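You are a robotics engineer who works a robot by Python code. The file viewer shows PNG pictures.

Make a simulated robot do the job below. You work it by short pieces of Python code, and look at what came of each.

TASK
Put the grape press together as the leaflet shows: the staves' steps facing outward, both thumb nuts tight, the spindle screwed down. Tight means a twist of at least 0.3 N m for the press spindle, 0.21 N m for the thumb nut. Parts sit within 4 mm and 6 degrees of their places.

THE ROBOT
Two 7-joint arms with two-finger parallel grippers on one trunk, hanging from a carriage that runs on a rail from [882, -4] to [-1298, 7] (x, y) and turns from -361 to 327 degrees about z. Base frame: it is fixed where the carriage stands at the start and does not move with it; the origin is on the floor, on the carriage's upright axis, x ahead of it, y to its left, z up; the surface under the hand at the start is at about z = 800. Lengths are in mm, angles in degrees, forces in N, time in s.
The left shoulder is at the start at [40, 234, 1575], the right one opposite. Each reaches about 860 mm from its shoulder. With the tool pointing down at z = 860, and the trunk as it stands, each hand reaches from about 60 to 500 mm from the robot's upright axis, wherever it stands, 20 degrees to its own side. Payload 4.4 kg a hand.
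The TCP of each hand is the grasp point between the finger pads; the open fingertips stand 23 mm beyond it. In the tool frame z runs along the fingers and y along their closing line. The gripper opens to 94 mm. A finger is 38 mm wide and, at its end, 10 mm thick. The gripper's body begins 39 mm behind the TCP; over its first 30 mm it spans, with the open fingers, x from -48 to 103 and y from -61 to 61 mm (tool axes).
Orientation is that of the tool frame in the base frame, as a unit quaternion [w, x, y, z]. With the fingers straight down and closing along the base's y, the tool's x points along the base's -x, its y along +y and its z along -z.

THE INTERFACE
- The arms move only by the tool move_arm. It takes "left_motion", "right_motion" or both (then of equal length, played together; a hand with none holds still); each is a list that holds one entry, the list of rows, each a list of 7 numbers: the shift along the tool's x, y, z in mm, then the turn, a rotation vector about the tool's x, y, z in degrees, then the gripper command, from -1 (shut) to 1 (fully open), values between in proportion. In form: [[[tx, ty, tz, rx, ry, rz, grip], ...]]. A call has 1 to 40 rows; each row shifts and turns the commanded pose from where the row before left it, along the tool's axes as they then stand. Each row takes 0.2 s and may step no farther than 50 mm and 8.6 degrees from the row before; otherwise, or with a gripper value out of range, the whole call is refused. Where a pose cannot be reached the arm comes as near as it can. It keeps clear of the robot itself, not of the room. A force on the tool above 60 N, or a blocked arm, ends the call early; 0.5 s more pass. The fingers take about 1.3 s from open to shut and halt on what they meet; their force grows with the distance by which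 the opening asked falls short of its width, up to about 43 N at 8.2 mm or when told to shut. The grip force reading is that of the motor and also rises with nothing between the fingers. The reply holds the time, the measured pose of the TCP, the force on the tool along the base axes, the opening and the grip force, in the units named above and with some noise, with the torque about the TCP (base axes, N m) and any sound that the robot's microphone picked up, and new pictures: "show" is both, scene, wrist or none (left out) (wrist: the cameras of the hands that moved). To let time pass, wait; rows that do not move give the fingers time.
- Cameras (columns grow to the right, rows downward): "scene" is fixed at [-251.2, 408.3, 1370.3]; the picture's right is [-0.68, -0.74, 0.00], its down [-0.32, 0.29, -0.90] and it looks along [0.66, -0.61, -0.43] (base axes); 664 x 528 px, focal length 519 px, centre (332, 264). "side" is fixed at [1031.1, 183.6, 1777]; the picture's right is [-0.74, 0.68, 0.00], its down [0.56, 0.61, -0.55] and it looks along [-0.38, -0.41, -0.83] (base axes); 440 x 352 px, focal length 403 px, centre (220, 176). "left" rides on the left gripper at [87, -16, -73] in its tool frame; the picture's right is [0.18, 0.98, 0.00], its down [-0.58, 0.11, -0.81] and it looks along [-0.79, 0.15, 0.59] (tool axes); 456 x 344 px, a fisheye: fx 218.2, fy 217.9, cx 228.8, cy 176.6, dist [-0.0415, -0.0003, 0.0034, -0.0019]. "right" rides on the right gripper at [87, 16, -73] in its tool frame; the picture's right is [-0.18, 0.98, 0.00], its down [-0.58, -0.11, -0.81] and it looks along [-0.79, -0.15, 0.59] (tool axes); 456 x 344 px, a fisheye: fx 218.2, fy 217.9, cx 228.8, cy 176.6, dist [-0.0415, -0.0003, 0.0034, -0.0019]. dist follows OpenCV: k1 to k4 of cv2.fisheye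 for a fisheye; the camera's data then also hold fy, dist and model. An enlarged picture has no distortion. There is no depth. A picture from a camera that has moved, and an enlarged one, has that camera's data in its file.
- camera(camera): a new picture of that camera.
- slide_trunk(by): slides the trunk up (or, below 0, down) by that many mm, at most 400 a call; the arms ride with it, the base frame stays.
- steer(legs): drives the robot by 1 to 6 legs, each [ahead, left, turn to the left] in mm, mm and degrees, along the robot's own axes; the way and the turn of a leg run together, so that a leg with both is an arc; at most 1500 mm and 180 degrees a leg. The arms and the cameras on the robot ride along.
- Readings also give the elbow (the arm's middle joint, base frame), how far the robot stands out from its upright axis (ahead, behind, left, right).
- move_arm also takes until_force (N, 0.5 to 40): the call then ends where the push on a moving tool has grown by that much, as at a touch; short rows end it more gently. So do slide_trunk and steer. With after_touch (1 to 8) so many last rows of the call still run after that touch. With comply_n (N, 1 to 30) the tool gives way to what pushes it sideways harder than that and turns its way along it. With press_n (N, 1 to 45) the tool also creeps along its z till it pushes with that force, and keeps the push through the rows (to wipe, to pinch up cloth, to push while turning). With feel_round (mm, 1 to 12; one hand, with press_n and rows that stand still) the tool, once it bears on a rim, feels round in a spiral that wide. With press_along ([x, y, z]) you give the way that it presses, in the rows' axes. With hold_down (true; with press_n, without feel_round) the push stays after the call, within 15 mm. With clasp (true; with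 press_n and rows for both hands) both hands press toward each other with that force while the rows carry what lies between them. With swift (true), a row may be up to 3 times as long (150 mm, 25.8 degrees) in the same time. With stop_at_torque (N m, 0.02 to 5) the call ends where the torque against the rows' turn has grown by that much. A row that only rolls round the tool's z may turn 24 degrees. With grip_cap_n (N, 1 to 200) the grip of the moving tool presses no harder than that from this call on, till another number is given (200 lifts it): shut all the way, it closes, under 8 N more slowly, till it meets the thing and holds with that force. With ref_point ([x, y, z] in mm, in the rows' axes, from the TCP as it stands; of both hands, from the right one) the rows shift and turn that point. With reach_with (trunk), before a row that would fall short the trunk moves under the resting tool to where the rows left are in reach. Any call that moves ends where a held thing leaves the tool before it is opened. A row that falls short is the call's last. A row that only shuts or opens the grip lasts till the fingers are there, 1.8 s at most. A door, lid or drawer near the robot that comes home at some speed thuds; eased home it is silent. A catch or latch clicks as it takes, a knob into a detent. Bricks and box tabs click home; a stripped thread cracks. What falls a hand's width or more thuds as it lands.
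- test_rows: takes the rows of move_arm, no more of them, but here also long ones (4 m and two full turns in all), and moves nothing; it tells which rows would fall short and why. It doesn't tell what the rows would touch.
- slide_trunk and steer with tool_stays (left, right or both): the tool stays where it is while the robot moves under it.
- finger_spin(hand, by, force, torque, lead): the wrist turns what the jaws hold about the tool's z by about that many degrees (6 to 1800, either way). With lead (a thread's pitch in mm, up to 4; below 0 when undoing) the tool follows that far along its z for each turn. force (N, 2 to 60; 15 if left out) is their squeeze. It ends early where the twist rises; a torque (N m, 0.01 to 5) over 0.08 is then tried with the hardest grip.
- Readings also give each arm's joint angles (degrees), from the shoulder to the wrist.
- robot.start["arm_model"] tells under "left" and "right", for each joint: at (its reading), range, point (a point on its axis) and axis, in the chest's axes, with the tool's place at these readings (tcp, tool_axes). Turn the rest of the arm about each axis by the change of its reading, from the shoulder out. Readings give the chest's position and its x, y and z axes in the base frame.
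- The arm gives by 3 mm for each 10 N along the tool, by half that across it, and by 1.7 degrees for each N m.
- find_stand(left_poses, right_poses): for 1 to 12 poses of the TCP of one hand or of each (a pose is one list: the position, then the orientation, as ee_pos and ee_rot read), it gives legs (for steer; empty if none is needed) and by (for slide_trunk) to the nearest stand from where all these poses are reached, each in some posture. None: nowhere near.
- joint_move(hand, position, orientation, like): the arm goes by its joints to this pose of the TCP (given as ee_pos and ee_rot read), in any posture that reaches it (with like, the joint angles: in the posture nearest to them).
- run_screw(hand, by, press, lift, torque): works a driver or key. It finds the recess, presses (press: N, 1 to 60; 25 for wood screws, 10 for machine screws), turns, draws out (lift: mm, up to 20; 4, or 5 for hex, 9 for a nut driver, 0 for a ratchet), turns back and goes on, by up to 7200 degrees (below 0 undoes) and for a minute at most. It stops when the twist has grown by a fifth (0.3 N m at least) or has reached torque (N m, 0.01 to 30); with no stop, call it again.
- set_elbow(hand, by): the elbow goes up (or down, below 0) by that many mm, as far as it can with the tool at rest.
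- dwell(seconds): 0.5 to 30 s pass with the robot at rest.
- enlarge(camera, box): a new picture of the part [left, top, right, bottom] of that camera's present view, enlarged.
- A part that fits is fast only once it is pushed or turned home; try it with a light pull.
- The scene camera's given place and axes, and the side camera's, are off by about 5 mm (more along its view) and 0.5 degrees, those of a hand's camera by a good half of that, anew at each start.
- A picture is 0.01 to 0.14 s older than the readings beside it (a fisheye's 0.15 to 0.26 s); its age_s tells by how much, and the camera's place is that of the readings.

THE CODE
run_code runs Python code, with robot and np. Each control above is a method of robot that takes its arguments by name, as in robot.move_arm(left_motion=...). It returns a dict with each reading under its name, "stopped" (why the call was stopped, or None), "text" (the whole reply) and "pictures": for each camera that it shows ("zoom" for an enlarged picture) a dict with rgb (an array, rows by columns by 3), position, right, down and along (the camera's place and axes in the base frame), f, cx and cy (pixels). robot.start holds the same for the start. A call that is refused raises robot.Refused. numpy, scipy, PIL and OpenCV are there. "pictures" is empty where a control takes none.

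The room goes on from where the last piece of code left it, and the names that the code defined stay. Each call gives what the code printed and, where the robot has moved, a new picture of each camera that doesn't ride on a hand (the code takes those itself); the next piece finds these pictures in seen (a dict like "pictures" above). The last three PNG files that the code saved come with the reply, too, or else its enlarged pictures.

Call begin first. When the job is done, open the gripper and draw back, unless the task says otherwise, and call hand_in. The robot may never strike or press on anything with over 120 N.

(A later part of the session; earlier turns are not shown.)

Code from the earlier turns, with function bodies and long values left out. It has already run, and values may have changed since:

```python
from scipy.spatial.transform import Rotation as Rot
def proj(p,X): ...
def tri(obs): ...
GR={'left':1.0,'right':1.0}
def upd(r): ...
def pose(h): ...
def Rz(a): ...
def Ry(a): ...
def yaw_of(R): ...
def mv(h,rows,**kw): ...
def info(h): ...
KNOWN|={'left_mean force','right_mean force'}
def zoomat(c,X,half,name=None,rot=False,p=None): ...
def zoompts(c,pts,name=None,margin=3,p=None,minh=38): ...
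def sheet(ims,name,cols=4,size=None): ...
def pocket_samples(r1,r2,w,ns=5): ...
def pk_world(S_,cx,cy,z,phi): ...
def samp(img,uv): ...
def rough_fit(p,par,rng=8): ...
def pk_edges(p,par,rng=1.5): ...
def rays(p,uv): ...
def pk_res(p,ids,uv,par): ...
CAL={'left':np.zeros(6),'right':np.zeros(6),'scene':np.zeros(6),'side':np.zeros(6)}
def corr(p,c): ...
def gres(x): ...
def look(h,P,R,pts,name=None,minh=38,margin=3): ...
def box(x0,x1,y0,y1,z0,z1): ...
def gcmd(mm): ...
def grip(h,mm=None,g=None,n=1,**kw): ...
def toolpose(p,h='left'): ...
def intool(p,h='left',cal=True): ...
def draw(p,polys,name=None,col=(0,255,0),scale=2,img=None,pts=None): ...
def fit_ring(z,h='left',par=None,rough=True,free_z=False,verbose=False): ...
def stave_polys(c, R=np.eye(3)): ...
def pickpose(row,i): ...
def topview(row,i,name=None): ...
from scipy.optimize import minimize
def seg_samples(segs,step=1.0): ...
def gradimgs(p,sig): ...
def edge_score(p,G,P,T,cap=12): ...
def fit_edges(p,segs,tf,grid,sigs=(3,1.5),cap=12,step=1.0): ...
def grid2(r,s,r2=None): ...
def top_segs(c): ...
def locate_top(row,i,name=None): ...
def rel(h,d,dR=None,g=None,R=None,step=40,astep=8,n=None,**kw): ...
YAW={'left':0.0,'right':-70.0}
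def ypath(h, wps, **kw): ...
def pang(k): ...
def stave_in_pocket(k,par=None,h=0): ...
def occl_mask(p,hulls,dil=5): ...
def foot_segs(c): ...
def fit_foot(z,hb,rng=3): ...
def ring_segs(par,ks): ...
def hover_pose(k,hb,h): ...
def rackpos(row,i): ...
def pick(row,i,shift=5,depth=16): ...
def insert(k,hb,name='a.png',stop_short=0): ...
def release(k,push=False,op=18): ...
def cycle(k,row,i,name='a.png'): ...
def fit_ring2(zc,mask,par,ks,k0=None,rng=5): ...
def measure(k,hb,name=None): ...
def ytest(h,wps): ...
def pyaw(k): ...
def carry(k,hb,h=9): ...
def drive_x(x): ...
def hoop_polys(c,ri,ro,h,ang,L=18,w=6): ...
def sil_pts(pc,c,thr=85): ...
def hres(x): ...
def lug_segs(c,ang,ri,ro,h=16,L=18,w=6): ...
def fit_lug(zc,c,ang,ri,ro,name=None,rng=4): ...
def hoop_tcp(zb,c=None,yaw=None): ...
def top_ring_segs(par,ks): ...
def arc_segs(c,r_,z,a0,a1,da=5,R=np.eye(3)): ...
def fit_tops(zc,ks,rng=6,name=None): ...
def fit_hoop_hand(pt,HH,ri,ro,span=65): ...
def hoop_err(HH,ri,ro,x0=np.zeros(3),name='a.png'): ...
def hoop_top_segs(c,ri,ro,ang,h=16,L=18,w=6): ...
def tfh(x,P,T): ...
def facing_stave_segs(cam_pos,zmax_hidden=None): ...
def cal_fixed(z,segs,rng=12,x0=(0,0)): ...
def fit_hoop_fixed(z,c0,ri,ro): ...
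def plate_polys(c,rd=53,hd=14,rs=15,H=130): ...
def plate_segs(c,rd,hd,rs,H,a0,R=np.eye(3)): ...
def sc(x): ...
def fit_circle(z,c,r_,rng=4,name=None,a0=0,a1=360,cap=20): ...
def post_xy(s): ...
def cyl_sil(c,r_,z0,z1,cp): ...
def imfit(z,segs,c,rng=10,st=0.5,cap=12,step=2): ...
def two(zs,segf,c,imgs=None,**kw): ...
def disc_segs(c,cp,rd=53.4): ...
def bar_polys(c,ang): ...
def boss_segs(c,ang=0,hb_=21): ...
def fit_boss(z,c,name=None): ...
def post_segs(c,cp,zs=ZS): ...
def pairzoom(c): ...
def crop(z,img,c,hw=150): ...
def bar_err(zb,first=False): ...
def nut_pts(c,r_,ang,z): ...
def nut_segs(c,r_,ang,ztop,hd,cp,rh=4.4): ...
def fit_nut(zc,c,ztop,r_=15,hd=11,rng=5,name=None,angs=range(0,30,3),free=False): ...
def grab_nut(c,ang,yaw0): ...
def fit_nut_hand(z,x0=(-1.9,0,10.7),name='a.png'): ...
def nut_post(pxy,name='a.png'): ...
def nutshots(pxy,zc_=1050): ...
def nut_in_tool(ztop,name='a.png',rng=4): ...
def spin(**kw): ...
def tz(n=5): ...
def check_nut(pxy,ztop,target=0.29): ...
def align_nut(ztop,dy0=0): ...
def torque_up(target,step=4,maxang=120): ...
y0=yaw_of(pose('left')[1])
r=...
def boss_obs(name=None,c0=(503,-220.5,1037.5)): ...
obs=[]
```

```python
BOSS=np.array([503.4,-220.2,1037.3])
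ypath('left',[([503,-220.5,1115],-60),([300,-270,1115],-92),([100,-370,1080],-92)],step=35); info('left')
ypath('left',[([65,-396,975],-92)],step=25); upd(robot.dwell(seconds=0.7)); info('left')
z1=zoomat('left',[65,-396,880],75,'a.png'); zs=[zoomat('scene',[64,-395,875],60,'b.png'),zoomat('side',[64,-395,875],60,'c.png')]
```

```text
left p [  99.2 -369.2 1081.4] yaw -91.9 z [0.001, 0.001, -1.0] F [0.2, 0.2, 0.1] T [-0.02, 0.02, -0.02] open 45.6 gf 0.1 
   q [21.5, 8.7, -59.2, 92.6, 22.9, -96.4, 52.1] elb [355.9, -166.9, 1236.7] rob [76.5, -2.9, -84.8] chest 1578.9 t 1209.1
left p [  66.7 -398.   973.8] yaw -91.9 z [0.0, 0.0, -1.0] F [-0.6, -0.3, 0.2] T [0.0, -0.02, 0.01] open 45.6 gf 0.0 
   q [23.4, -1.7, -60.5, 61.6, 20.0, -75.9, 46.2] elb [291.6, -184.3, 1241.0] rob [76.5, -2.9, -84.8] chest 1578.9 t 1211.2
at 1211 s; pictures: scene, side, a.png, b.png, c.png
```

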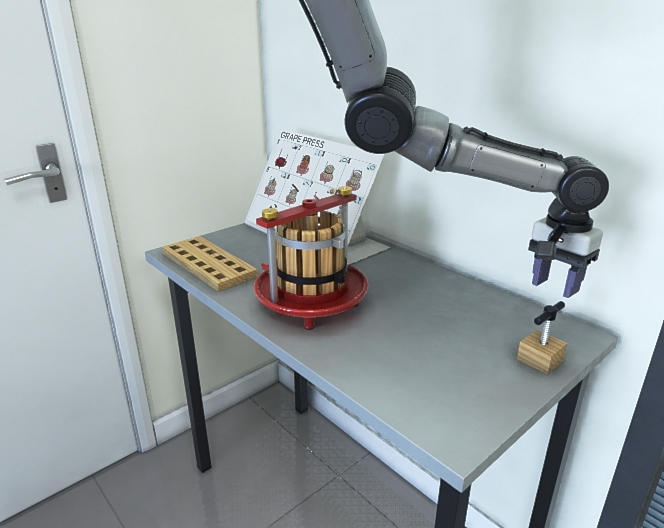

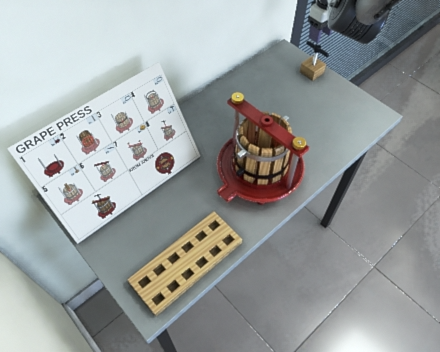

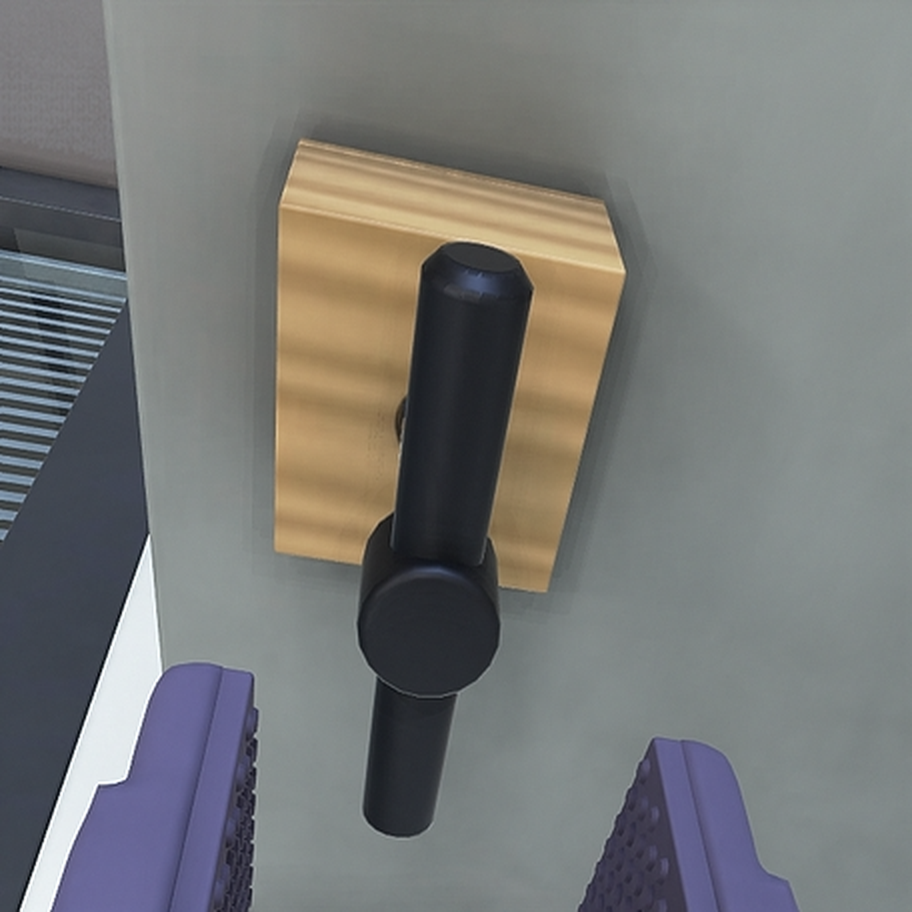

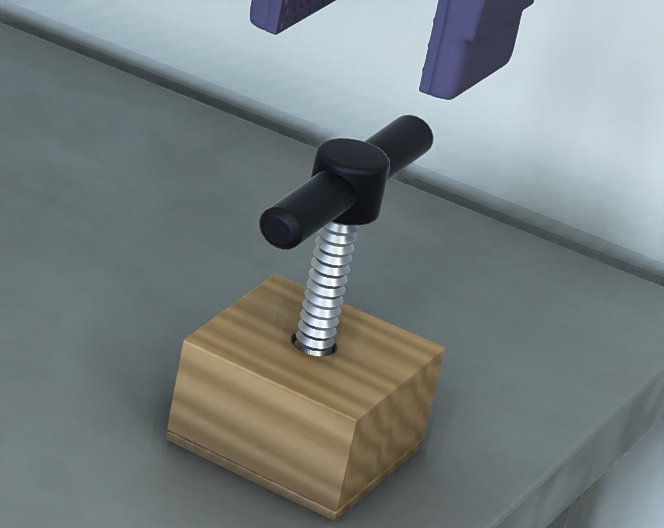

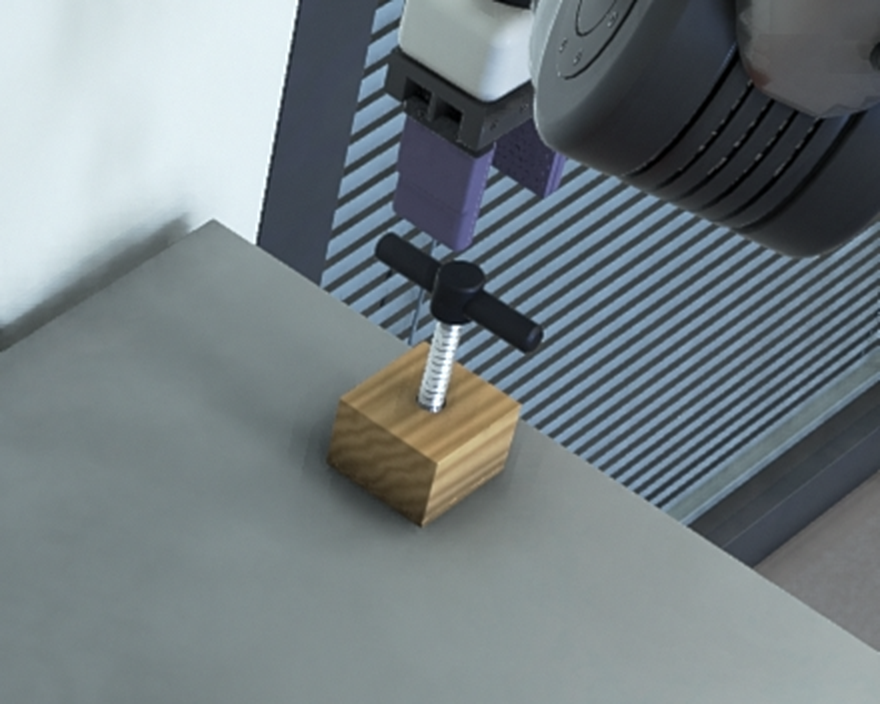

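```python
V=[z1]
for y,nm in ((-2,'a.png'),(-182,'b.png'),(-92,'c.png')):
    ypath('left',[([65,-396,955],y)]); upd(robot.dwell(seconds=0.7)); info('left')
    V.append(zoompts('left',np.array([[65,-350,905],[65,-442,905],[65,-396,840],[65,-396,920],[50,-396,880],[80,-396,880]]),margin=10)); draw(V[-1],[],nm)
```

```text
left p [  65.  -394.9  952. ] yaw -2.1 z [-0.0, -0.002, -1.0] F [-0.1, 0.1, -0.7] T [0.04, 0.01, -0.02] open 45.6 gf 0.0 
   q [15.7, -9.3, -41.8, 56.3, 3.9, -74.2, 124.1] elb [242.3, -146.4, 1232.0] rob [76.5, -2.9, -84.8] chest 1578.8 t 1214.6
left p [  64.5 -396.2  955.7] yaw 178.1 z [-0.0, -0.004, -1.0] F [-0.7, 0.6, -0.5] T [0.06, -0.04, 0.01] open 45.6 gf 0.0 
   q [35.3, 0.5, -86.1, 57.0, 39.3, -65.1, -30.9] elb [304.8, -238.7, 1276.2] rob [76.5, -2.9, -84.8] chest 1579.5 t 1220.4
left p [  62.9 -394.6  953.8] yaw -92.3 z [-0.004, 0.004, -1.0] F [0.2, 0.5, -0.2] T [0.0, 0.01, -0.01] open 45.6 gf 0.1 
   q [25.1, -2.3, -64.7, 56.6, 23.2, -71.4, 47.2] elb [284.3, -191.4, 1245.8] rob [76.5, -2.9, -84.8] chest 1579.0 t 1223.9
at 1224 s; pictures: scene, side, a.png, b.png, c.png
```

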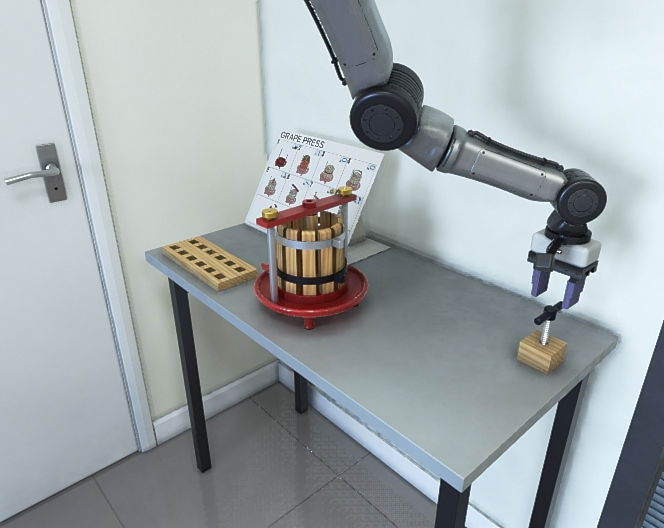

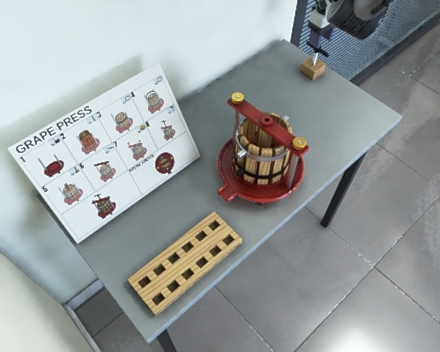

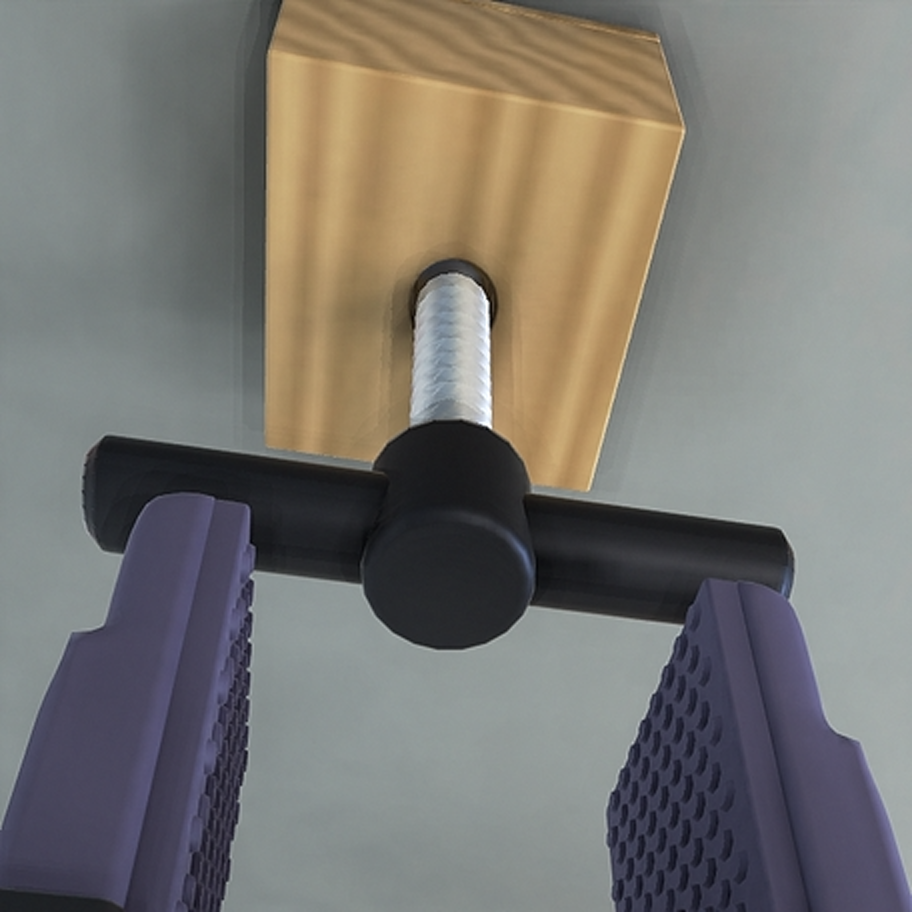

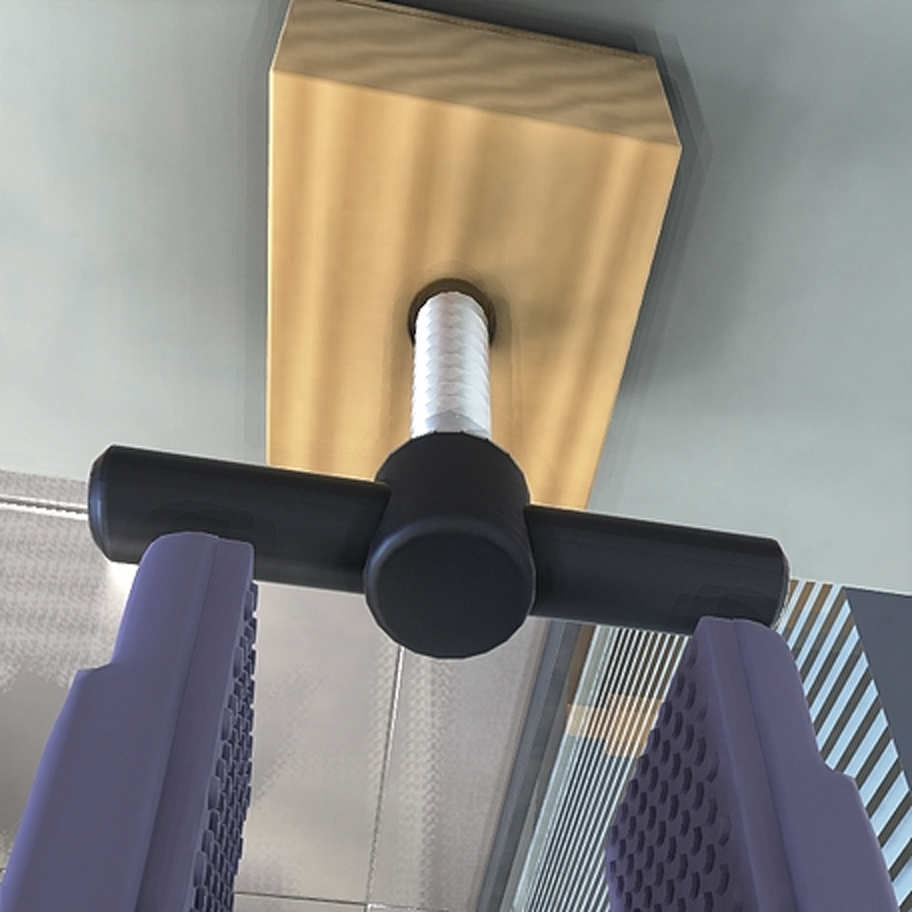

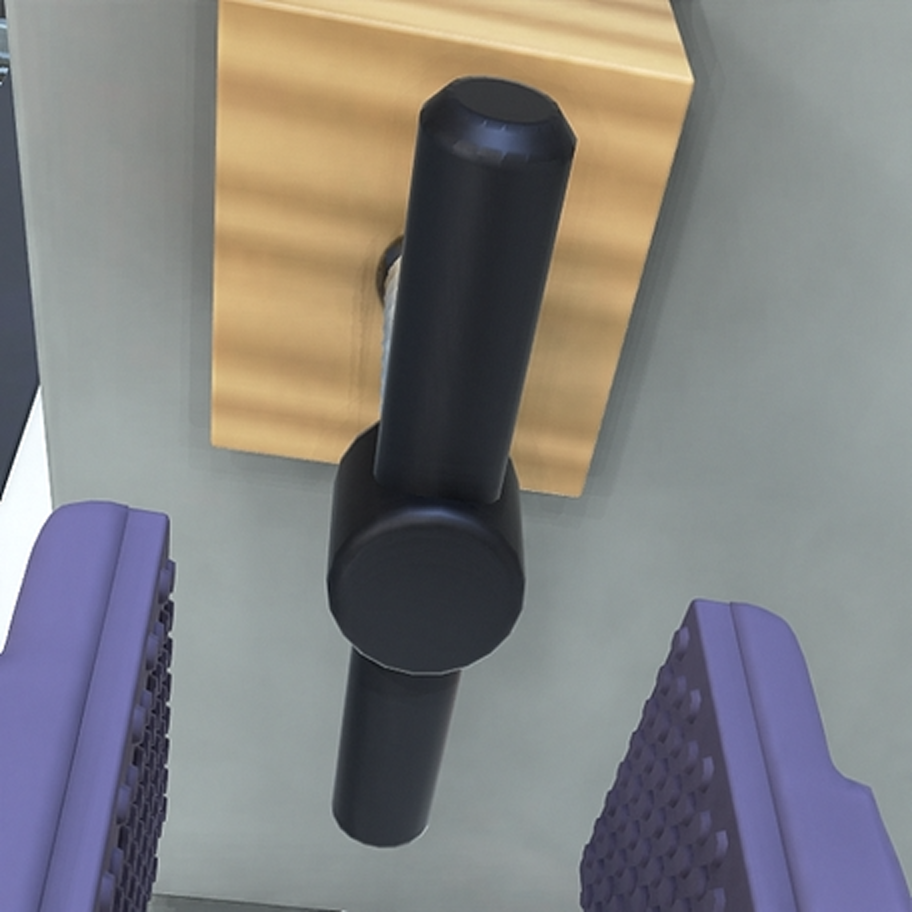

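```python
VC=[corr(v,CAL['left']) for v in V]
def sil(a,b,r_,cp):
    a=np.array(a,float);b=np.array(b,float); u=(b-a)/np.linalg.norm(b-a); v=np.array(cp)-a; v=v-u*(v@u); D=np.linalg.norm(v); v/=D; n=np.cross(u,v); ca=r_/D; sa=np.sqrt(1-ca*ca)
    return [(a+r_*(ca*v+s*sa*n),b+r_*(ca*v+s*sa*n)) for s in(1,-1)]
DIM=dict(rh=11,hh=22,r=7,zh=11,L=45,rs=6)
def sp_segs(c,R,cp,D=DIM,shaft=(45,62),ends=True,hmax=None):
    W=lambda *p:c+R@np.array(p,float); cl=R.T@(np.array(cp)-c); az=np.degrees(np.arctan2(cl[1],cl[0])); S=[]
    S+=arc_segs(c,D['rh']-0.3,-1.0,az+110,az+250,20,R)
    side=abs(np.sin(np.radians(az)))>0.6
    hm=D['L']-4 if hmax is None else hmax
    if side:
        S+=arc_segs(c,D['rh']-0.2,-D['hh']+0.3,az-60,az+60,20,R)
        for s in(1,-1):
            for a,b in((13,22),(22,hm)): 
                q=sil(W(s*a,0,-D['zh']),W(s*b,0,-D['zh']),D['r'],cp); q.sort(key=lambda e:(R.T@(e[0]-c))[2]); S+=q if a==13 else q[:1]
        if shaft: S+=sil(W(0,0,-shaft[0]),W(0,0,-shaft[1]),D['rs'],cp)
    else:
        s=np.sign(cl[0]); S+=sil(W(0,0,-2),W(0,0,-D['hh']+2),D['rh'],cp)
        for a,b in((s*13,s*27),(s*27,s*hm),(-s*22,-s*32),(-s*32,-s*(D['L']-4))): S+=sil(W(a,0,-D['zh']),W(b,0,-D['zh']),D['r'],cp)
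    return S
def Rsp(x): return Rot.from_rotvec(np.radians([x[0],x[1],0])).as_matrix()@Rz(x[2])
print('hub top',tri([(VC[0],429/2,634/2),(VC[1],448/2,582/2),(VC[2],450/2,595/2),(VC[3],426/2,595/2)]))
print('hole',tri([(VC[1],453/2,301/2),(VC[2],451/2,322/2)]))
print('end +y',tri([(VC[0],480/2,259/2),(VC[3],504/2,102/2),(VC[1],790/2,578/2),(VC[2],94/2,504/2)]))
print('end -y',tri([(VC[1],87/2,495/2),(VC[2],785/2,585/2)]))
```

```text
hub top (array([  63.81, -396.3 ,  912.45]), [0.42, 0.57, 0.08, 0.44])
hole (array([  63.74, -395.98,  842.07]), [0.02, 0.02])
end +y (array([  64.28, -352.59,  904.03]), [1.05, 0.8, 1.6, 0.4])
end -y (array([  64.32, -440.56,  902.64]), [0.41, 0.41])
at 1224 s; pictures: none, as the robot has not moved
```

```python
Gs=[[g.astype(np.float32) for g in gradimgs(v,1.5)] for v in VC]
def model(x):
    D=dict(rh=x[6],hh=x[7],r=x[8],zh=x[9],L=44,rs=x[10]); return x[:3],Rsp(x[3:6]),D
def cost(x):
    c,R,D=model(x); s=0
    for i,v in enumerate(VC):
        d=x[11+3*i:14+3*i]; s+=edge_score(v,Gs[i],*seg_samples(sp_segs(c+d,R,v['position'],D),2),15)-0.15*d@d
    return -s
x0=np.r_[63.8,-396.3,913.2,0,0,90,11,21,7,10.5,6,np.zeros(12)]
o=minimize(cost,x0,method='Powell',options=dict(xtol=0.02,ftol=1e-3,maxfev=3000,direc=0.3*np.eye(len(x0))),bounds=[(a-2,a+2) for a in x0]); print(o.x,o.fun,cost(x0))
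c,R,D=model(o.x)
sheet([draw(v,[np.array(s) for s in sp_segs(c+o.x[11+3*i:14+3*i],R,v['position'],D)]) for i,v in enumerate(VC)],'a.png',2)
```

```text
[  64.11 -396.04  913.34    0.47   -0.83   88.97   10.59   20.02    6.59    9.88    5.66   -0.38   -0.69   -0.01   -0.3    -0.03   -0.16   -0.08   -0.17
    0.08    0.06   -1.09    0.11] -58.01002358768427 -45.3133669274614
at 1224 s; pictures: a.png
```

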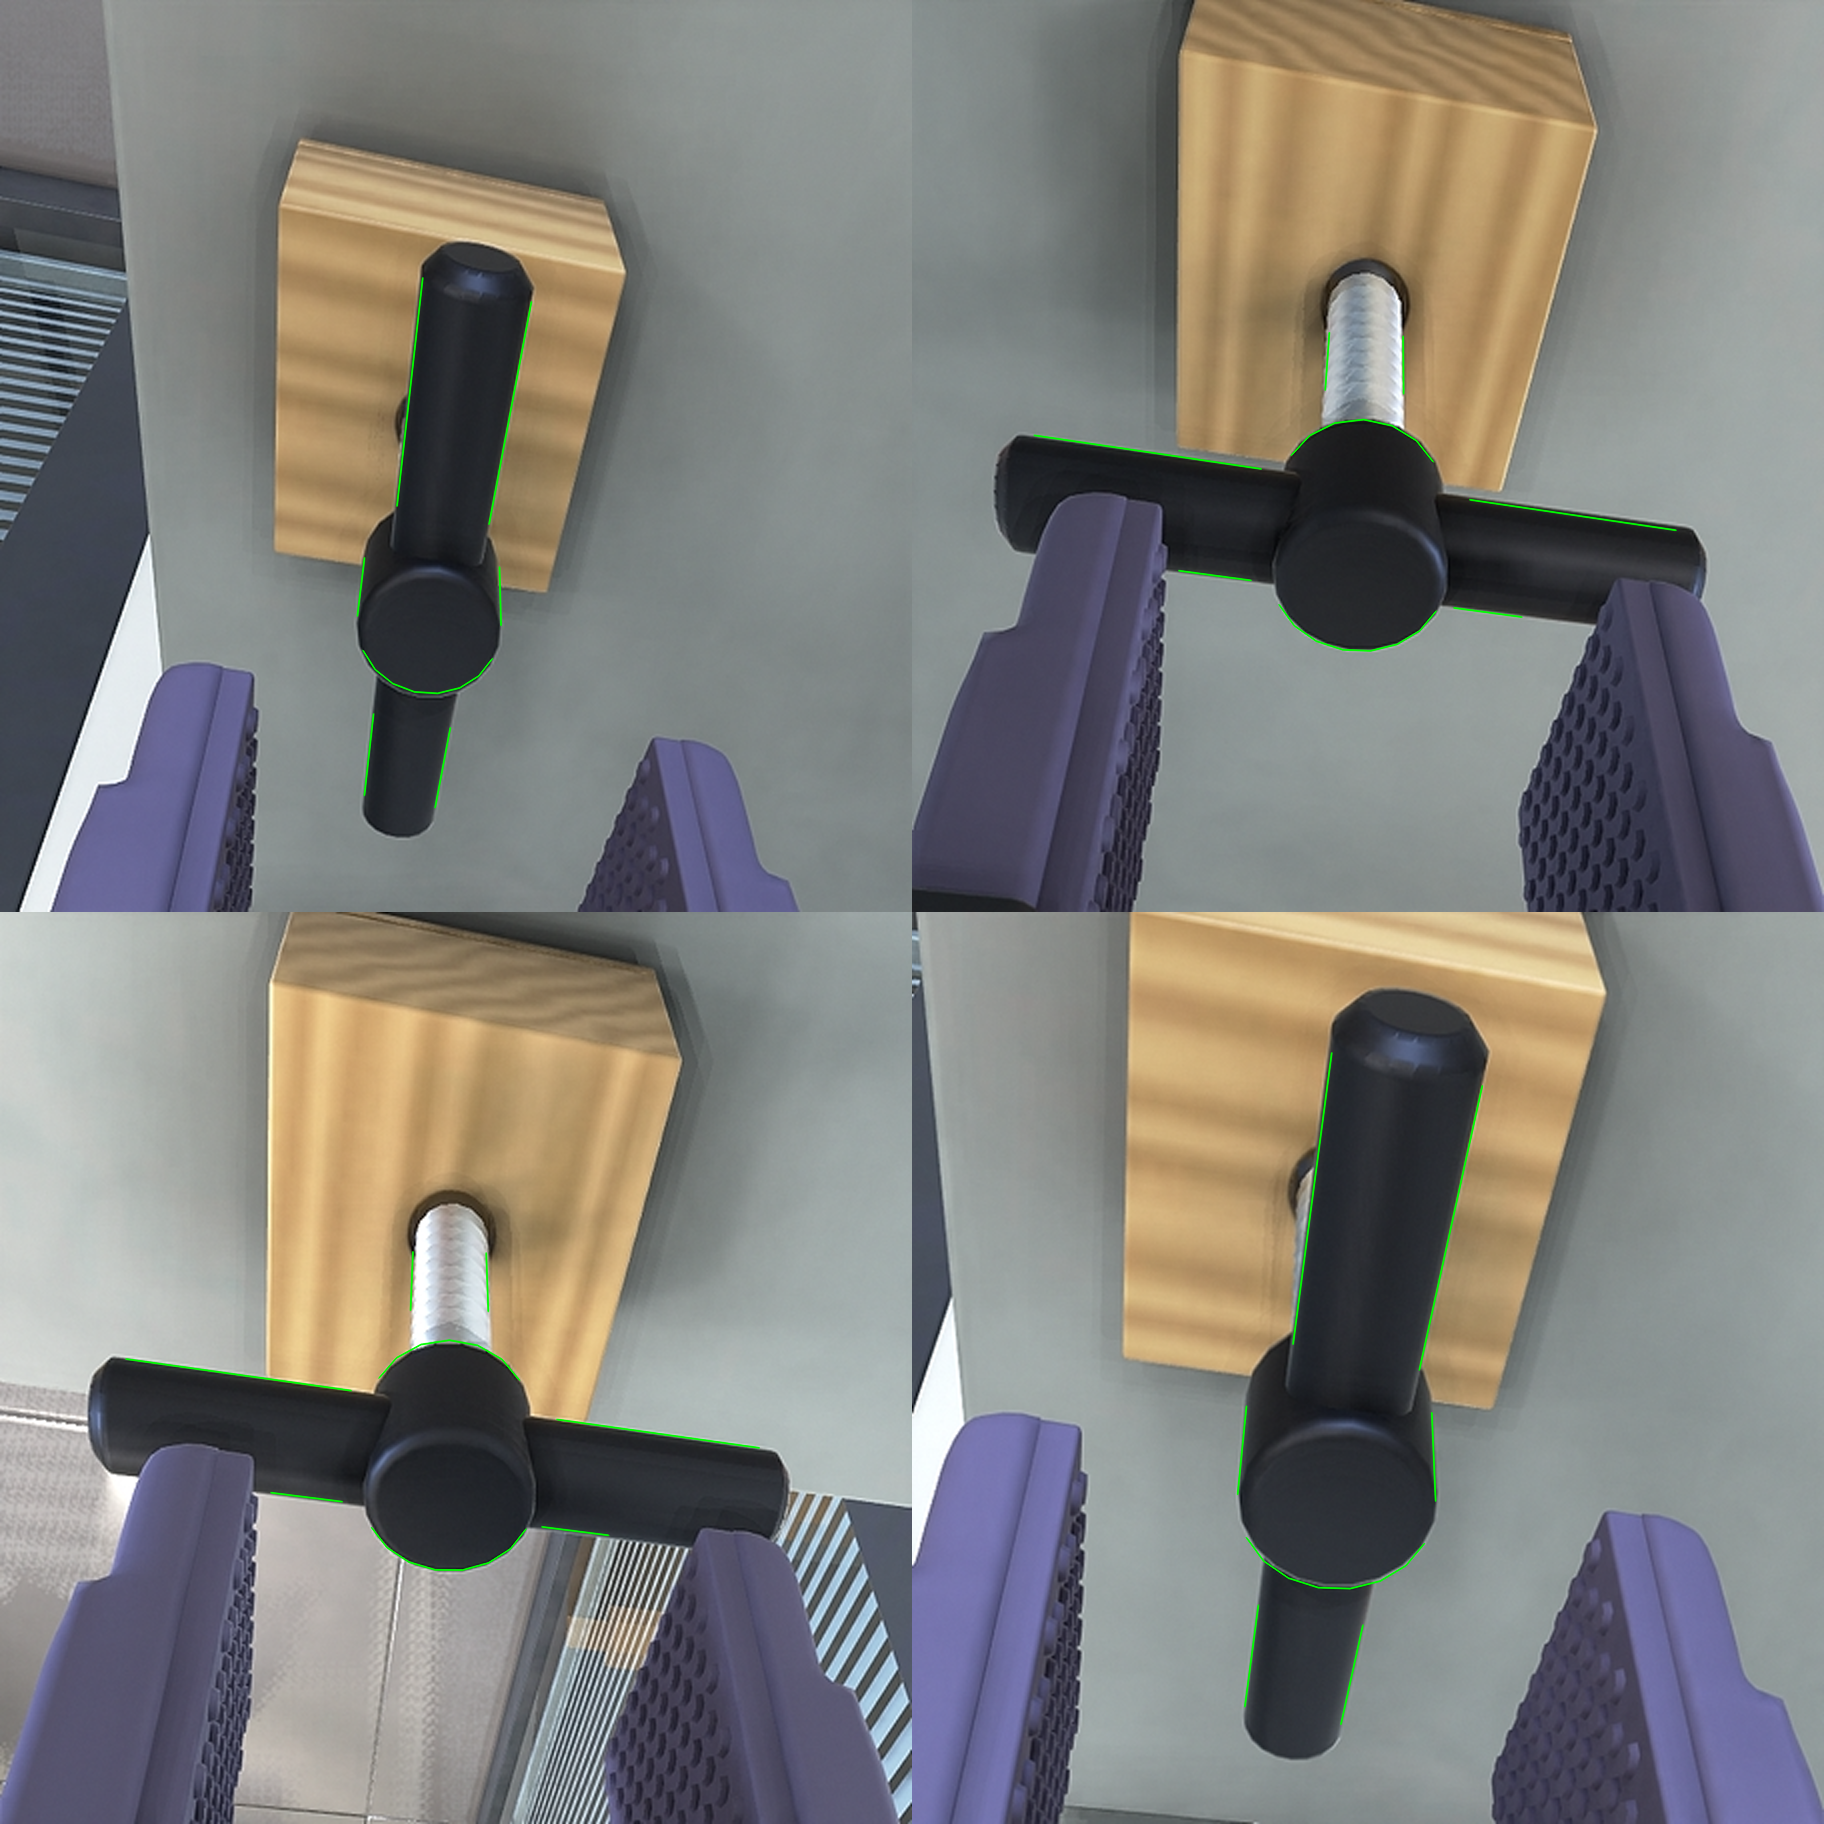

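```python
DIM=dict(rh=10.65,hh=20,r=6.65,zh=10,L=44,rs=5.7)
def sp_fit(c0,ang0,name='a.png',rng=3,free_z=False,arng=3):
    c0=np.array(c0,float); P=pose('left')[0]
    R0=Rz(ang0); pts=np.array([c0+R0@[s*46,t*12,-10] for s in(1,-1) for t in (1,-1)]+[c0+[0,0,-25]])
    z=zoompts('left',pts,margin=6); zc=corr(z,CAL['left']); Pc,Rc=toolpose(z); c0[2]+=(Pc[2]-P[2])/2
    Pp,T=seg_samples(sp_segs(c0,R0,zc['position'],DIM,shaft=None),1.5)
    def tf(x):
        Rr=Rz(x[2]); return (Pp-c0)@Rr.T+c0+[x[0],x[1],x[3] if free_z else 0],T@Rr.T
    G=[g.astype(np.float32) for g in gradimgs(zc,3)]
    grid=[(a,b,w,0) for a,b in grid2(rng,0.75) for w in np.arange(-arng,arng+.1,1.5)]
    x=np.array(grid[int(np.argmax([edge_score(zc,G,*tf(g),12) for g in grid]))],float)
    for s in(2.5,1.2):
        G=[g.astype(np.float32) for g in gradimgs(zc,s)]
        o=minimize(lambda x:-edge_score(zc,G,*tf(x),12),x,method='Nelder-Mead',options=dict(initial_simplex=np.vstack([x,x+0.4*np.eye(4)]),xatol=.01,fatol=1e-3)); x=o.x
    c=c0+[x[0],x[1],x[3] if free_z else 0]; ang=ang0+x[2]
    draw(zc,[np.array(s) for s in sp_segs(c,Rz(ang),zc['position'],DIM,shaft=None)],name)
    t=Rc.T@(c-Pc); da=(ang-yaw_of(Rc)+90)%180-90
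    print('hub',c,'ang %.1f'%ang,'in tool',t,'dyaw %.1f s %.1f'%(da,-o.fun)); return t,da,c,ang
GR['left']=gcmd(40)
ypath('left',[([63.9,-396.3,940],-91),([63.9,-396.3,925],None)],step=10); upd(robot.dwell(seconds=0.6)); info('left')
t,da,c,ang=sp_fit([63.9,-396.3,913.2],89)
```

```text
left p [  64.2 -396.   925.6] yaw -90.8 z [0.001, -0.001, -1.0] F [0.0, 0.6, 0.3] T [-0.01, 0.0, 0.0] open 40.2 gf 0.0 
   q [25.5, -5.7, -64.2, 46.4, 22.5, -65.0, 46.4] elb [261.6, -194.7, 1252.3] rob [76.5, -2.9, -84.8] chest 1579.0 t 1225.9
hub [  62.88 -394.77  912.65] ang 89.0 in tool [ 2.36  0.97 11.86] dyaw -0.2 s 11.8
at 1226 s; pictures: scene, side, a.png
```

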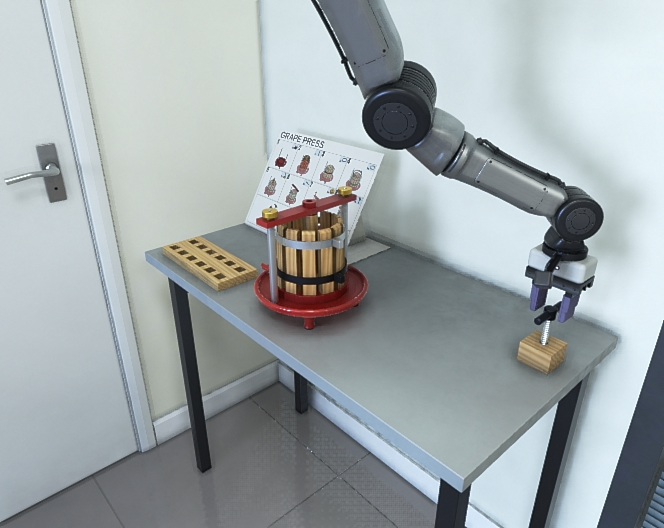

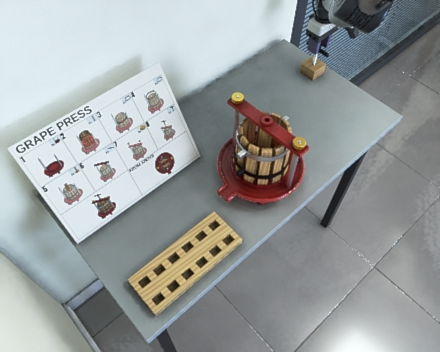

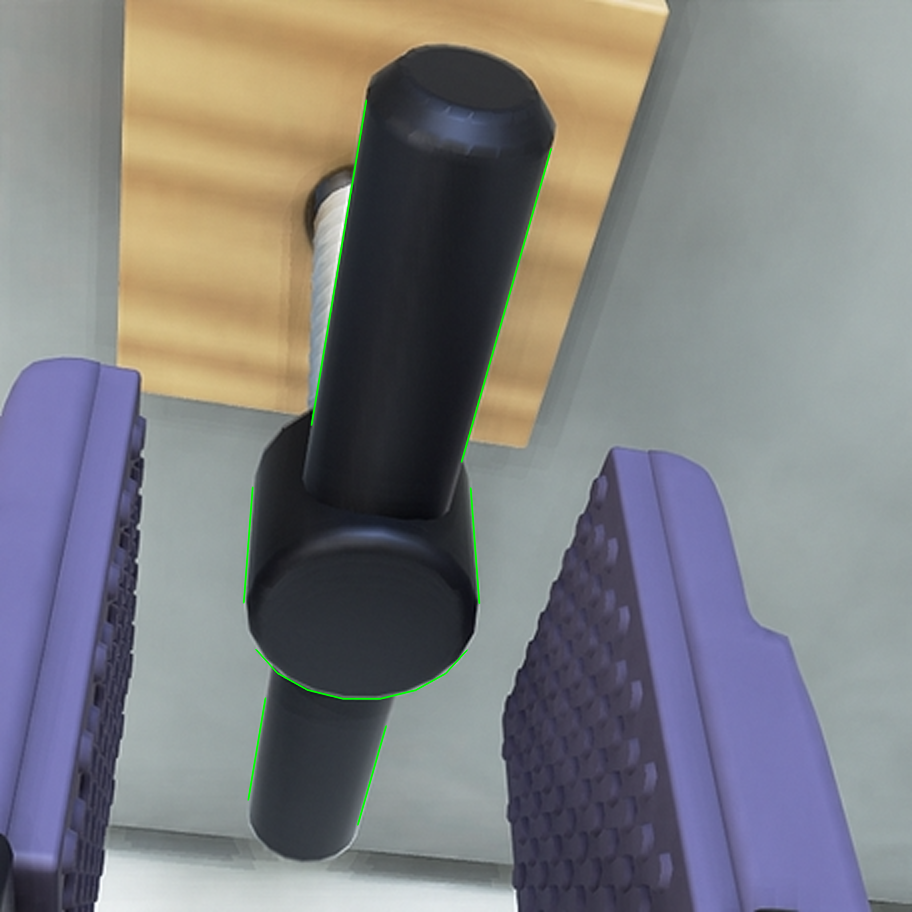

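```python
sp_segs0=sp_segs
def sp_segs(c,R,cp,D=DIM,shaft=(45,62),ends=True,hmax=None):
    S=sp_segs0(c,R,cp,D,shaft,ends,hmax); cl=R.T@(np.array(cp)-c)
    if ends and abs(cl[1])<0.6*np.hypot(*cl[:2]):
        s=np.sign(cl[0]); A=np.radians(np.arange(-50,51,25)); pts=[c+R@np.array([s*D['L'],4.7*np.sin(a),-D['zh']-4.7*np.cos(a)]) for a in A]
        S+=[(pts[i],pts[i+1]) for i in range(len(pts)-1)]
    return S
mv('left',[[0.9,0.4,8.5,0,0,0,GR['left']]]*2,until_force=5); upd(robot.dwell(seconds=0.6)); info('left')
t,da,c,ang=sp_fit([63.9,-396.3,913.2],89,name='b.png')
t,da,c,ang=sp_fit([63.9,-396.3,913.2],89,free_z=True)
```

```text
left p [  66.9 -396.2  909.5] yaw -90.8 z [0.004, -0.001, -1.0] F [-0.1, 0.1, 0.2] T [0.0, 0.0, 0.01] open 40.2 gf 0.0 
   q [25.8, -7.6, -63.9, 40.4, 22.7, -61.0, 44.8] elb [251.5, -196.6, 1257.3] rob [76.5, -2.9, -84.8] chest 1579.0 t 1227.8
hub [  63.81 -394.84  912.65] ang 88.8 in tool [ 1.25 -1.69 -4.25] dyaw -0.3 s 10.2
hub [  64.03 -397.02  911.18] ang 89.2 in tool [-0.93 -1.44 -2.78] dyaw 0.1 s 11.7
at 1228 s; pictures: scene, side, b.png, a.png
```

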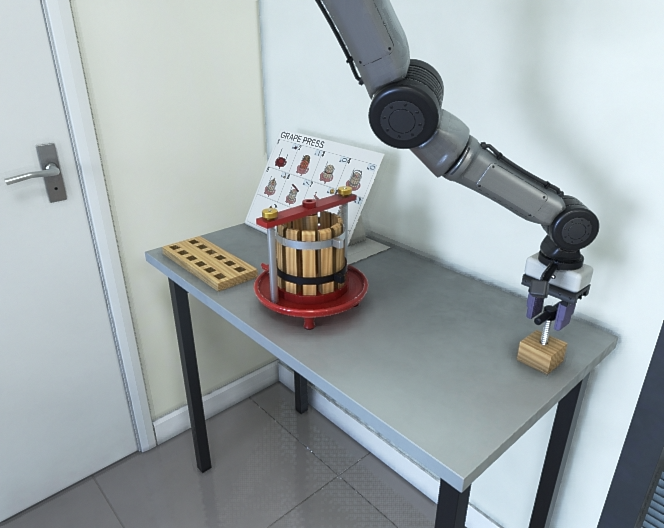

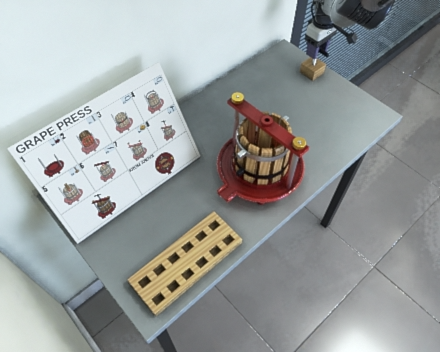

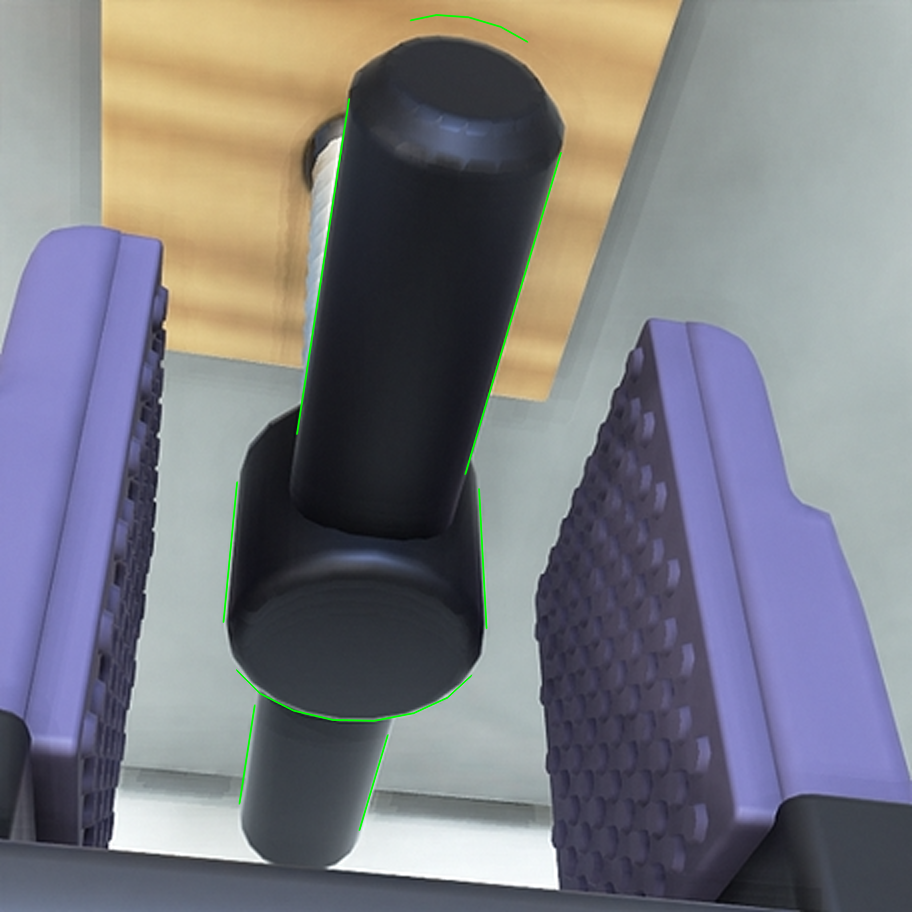

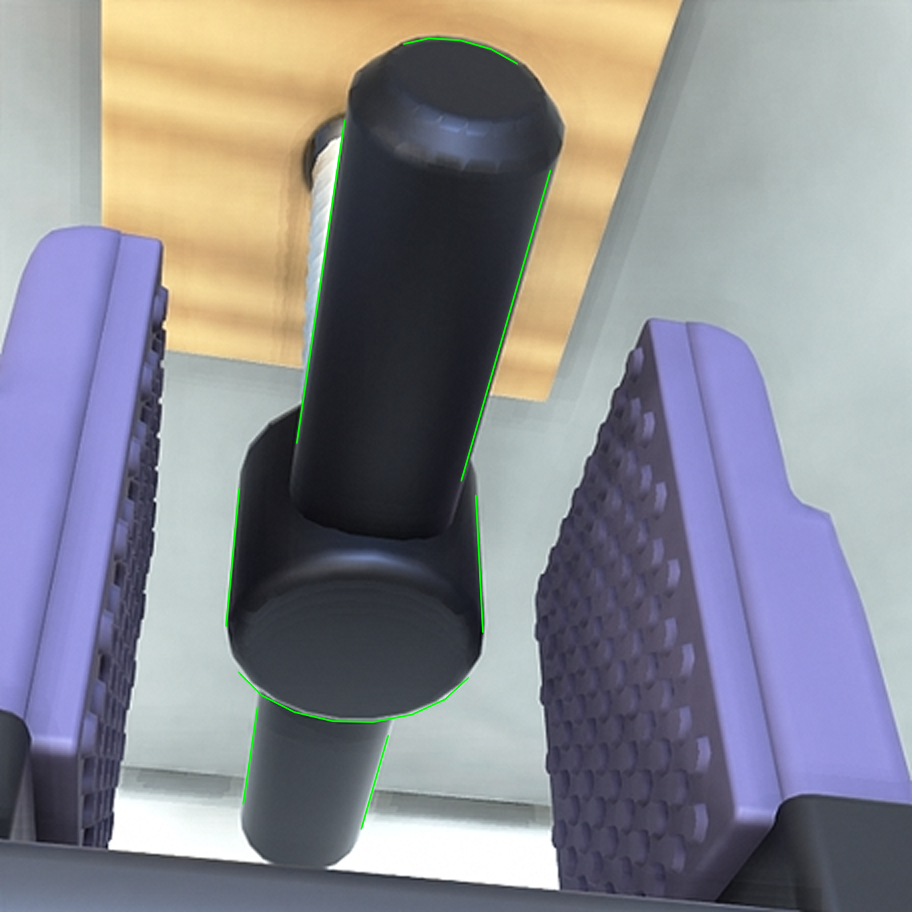

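```python
mv('left',[[0,-1.3,0,0,0,0,GR['left']]]); upd(robot.dwell(seconds=0.5))
t,da,c,ang=sp_fit([63.9,-396.3,913.2],89,free_z=True)
if abs(t[1])>0.7: mv('left',[[0,t[1],0,0,0,0,GR['left']]]); upd(robot.dwell(seconds=0.5))
F0=tz(3); print(F0)
grip('left',g=-1); print(tz(3)); info('left')
r=rel('left',[0,0,20],step=4,until_force=8); print(tz(2)); info('left')
zs=[zoomat('scene',[64,-395,875],60,'b.png'),zoomat('side',[64,-395,875],60,'c.png')]
```

```text
hub [  63.97 -393.33  913.34] ang 89.3 in tool [ 3.18  0.23 -5.32] dyaw 0.1 s 10.0
(array([ 0.01, -0.01,  0.01]), array([-0.24,  0.16, -0.15]))
(array([0.03, 0.02, 0.  ]), array([-0.  , -0.18, -0.11]))
left p [  64.3 -394.9  908.7] yaw -90.8 z [0.001, -0.001, -1.0] F [0.3, 0.8, -0.5] T [0.02, 0.05, 0.02] open 21.2 gf 43.3 
   q [25.8, -7.9, -63.9, 39.9, 22.6, -60.8, 44.8] elb [249.1, -198.0, 1254.2] rob [76.5, -2.9, -84.8] chest 1579.0 t 1232.9
(array([-0.03,  0.01, -0.02]), array([-0.27, -0.31, -1.89]))
left p [  65.4 -395.4  928.2] yaw -90.8 z [0.004, -0.001, -1.0] F [-0.1, 0.8, -3.0] T [-0.02, 0.01, -0.01] open 21.2 gf 42.6 
   q [25.1, -5.1, -63.8, 48.1, 22.1, -66.0, 46.5] elb [267.3, -193.6, 1251.1] rob [76.5, -2.9, -84.8] chest 1579.0 t 1235.2
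at 1235 s; pictures: scene, side, a.png, b.png, c.png
```

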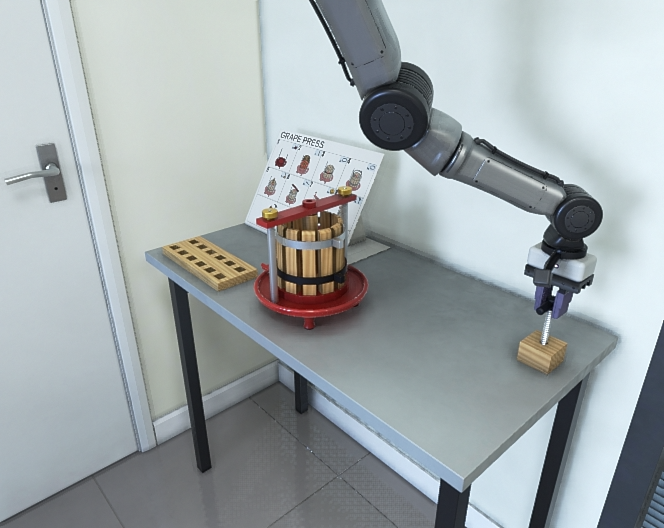

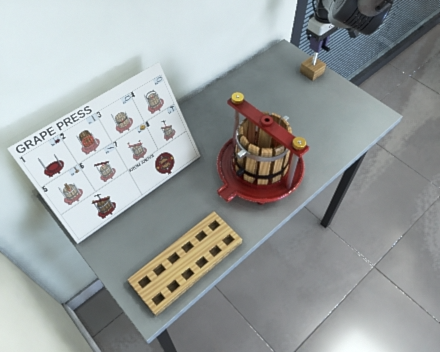

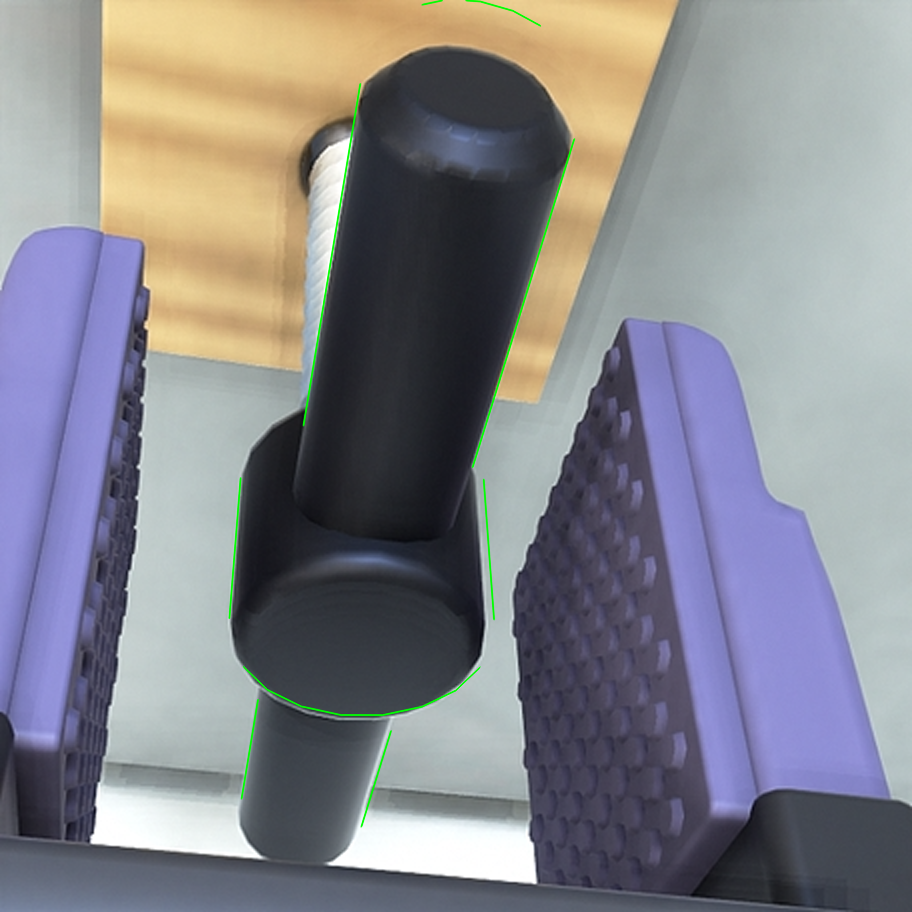

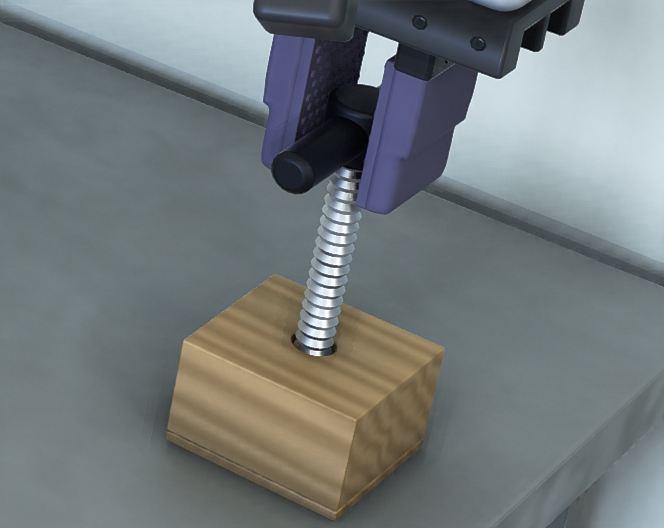

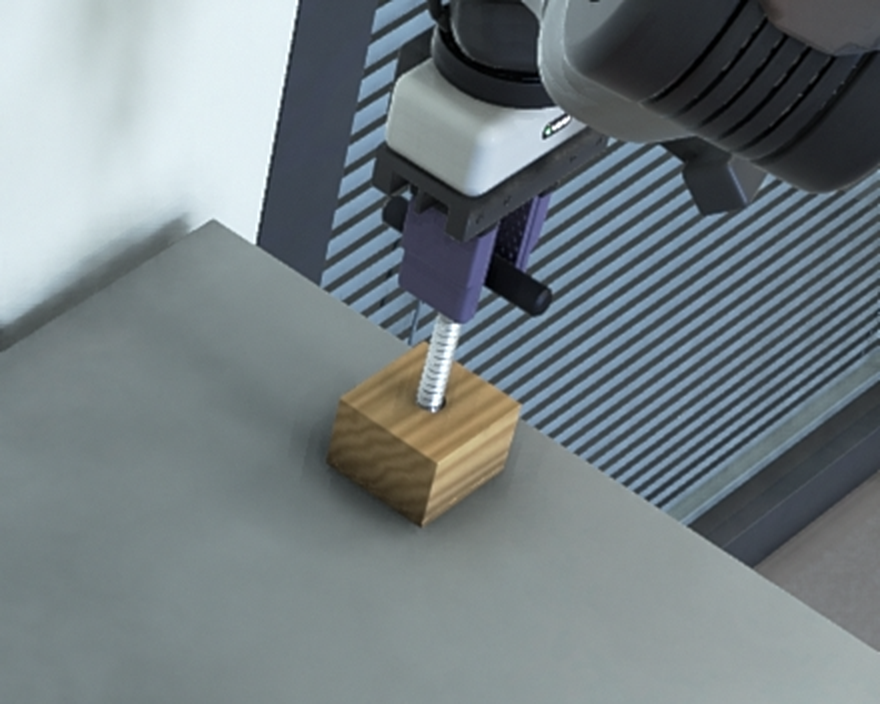

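```python
r=rel('left',[0,0,50],step=5,until_force=8); print(tz(2)); info('left')
P,R=pose('left')
zs=[zoomat('scene',P+[0,0,-55],60,'b.png'),zoomat('side',P+[0,0,-55],60,'c.png')]
zt=zoomat('left',P+[0,0,-90],45,'a.png')
```

```text
(array([-0.01,  0.01, -0.01]), array([ 0.09,  0.07, -1.73]))
left p [  64.2 -396.1  977.9] yaw -90.8 z [0.004, -0.001, -1.0] F [-0.3, -0.2, -1.9] T [-0.02, 0.03, -0.01] open 21.2 gf 43.2 
   q [25.2, -0.4, -64.7, 63.0, 23.1, -76.1, 50.4] elb [300.2, -192.1, 1245.9] rob [76.5, -2.9, -84.8] chest 1579.6 t 1238.6
at 1239 s; pictures: scene, side, b.png, c.png, a.png
```

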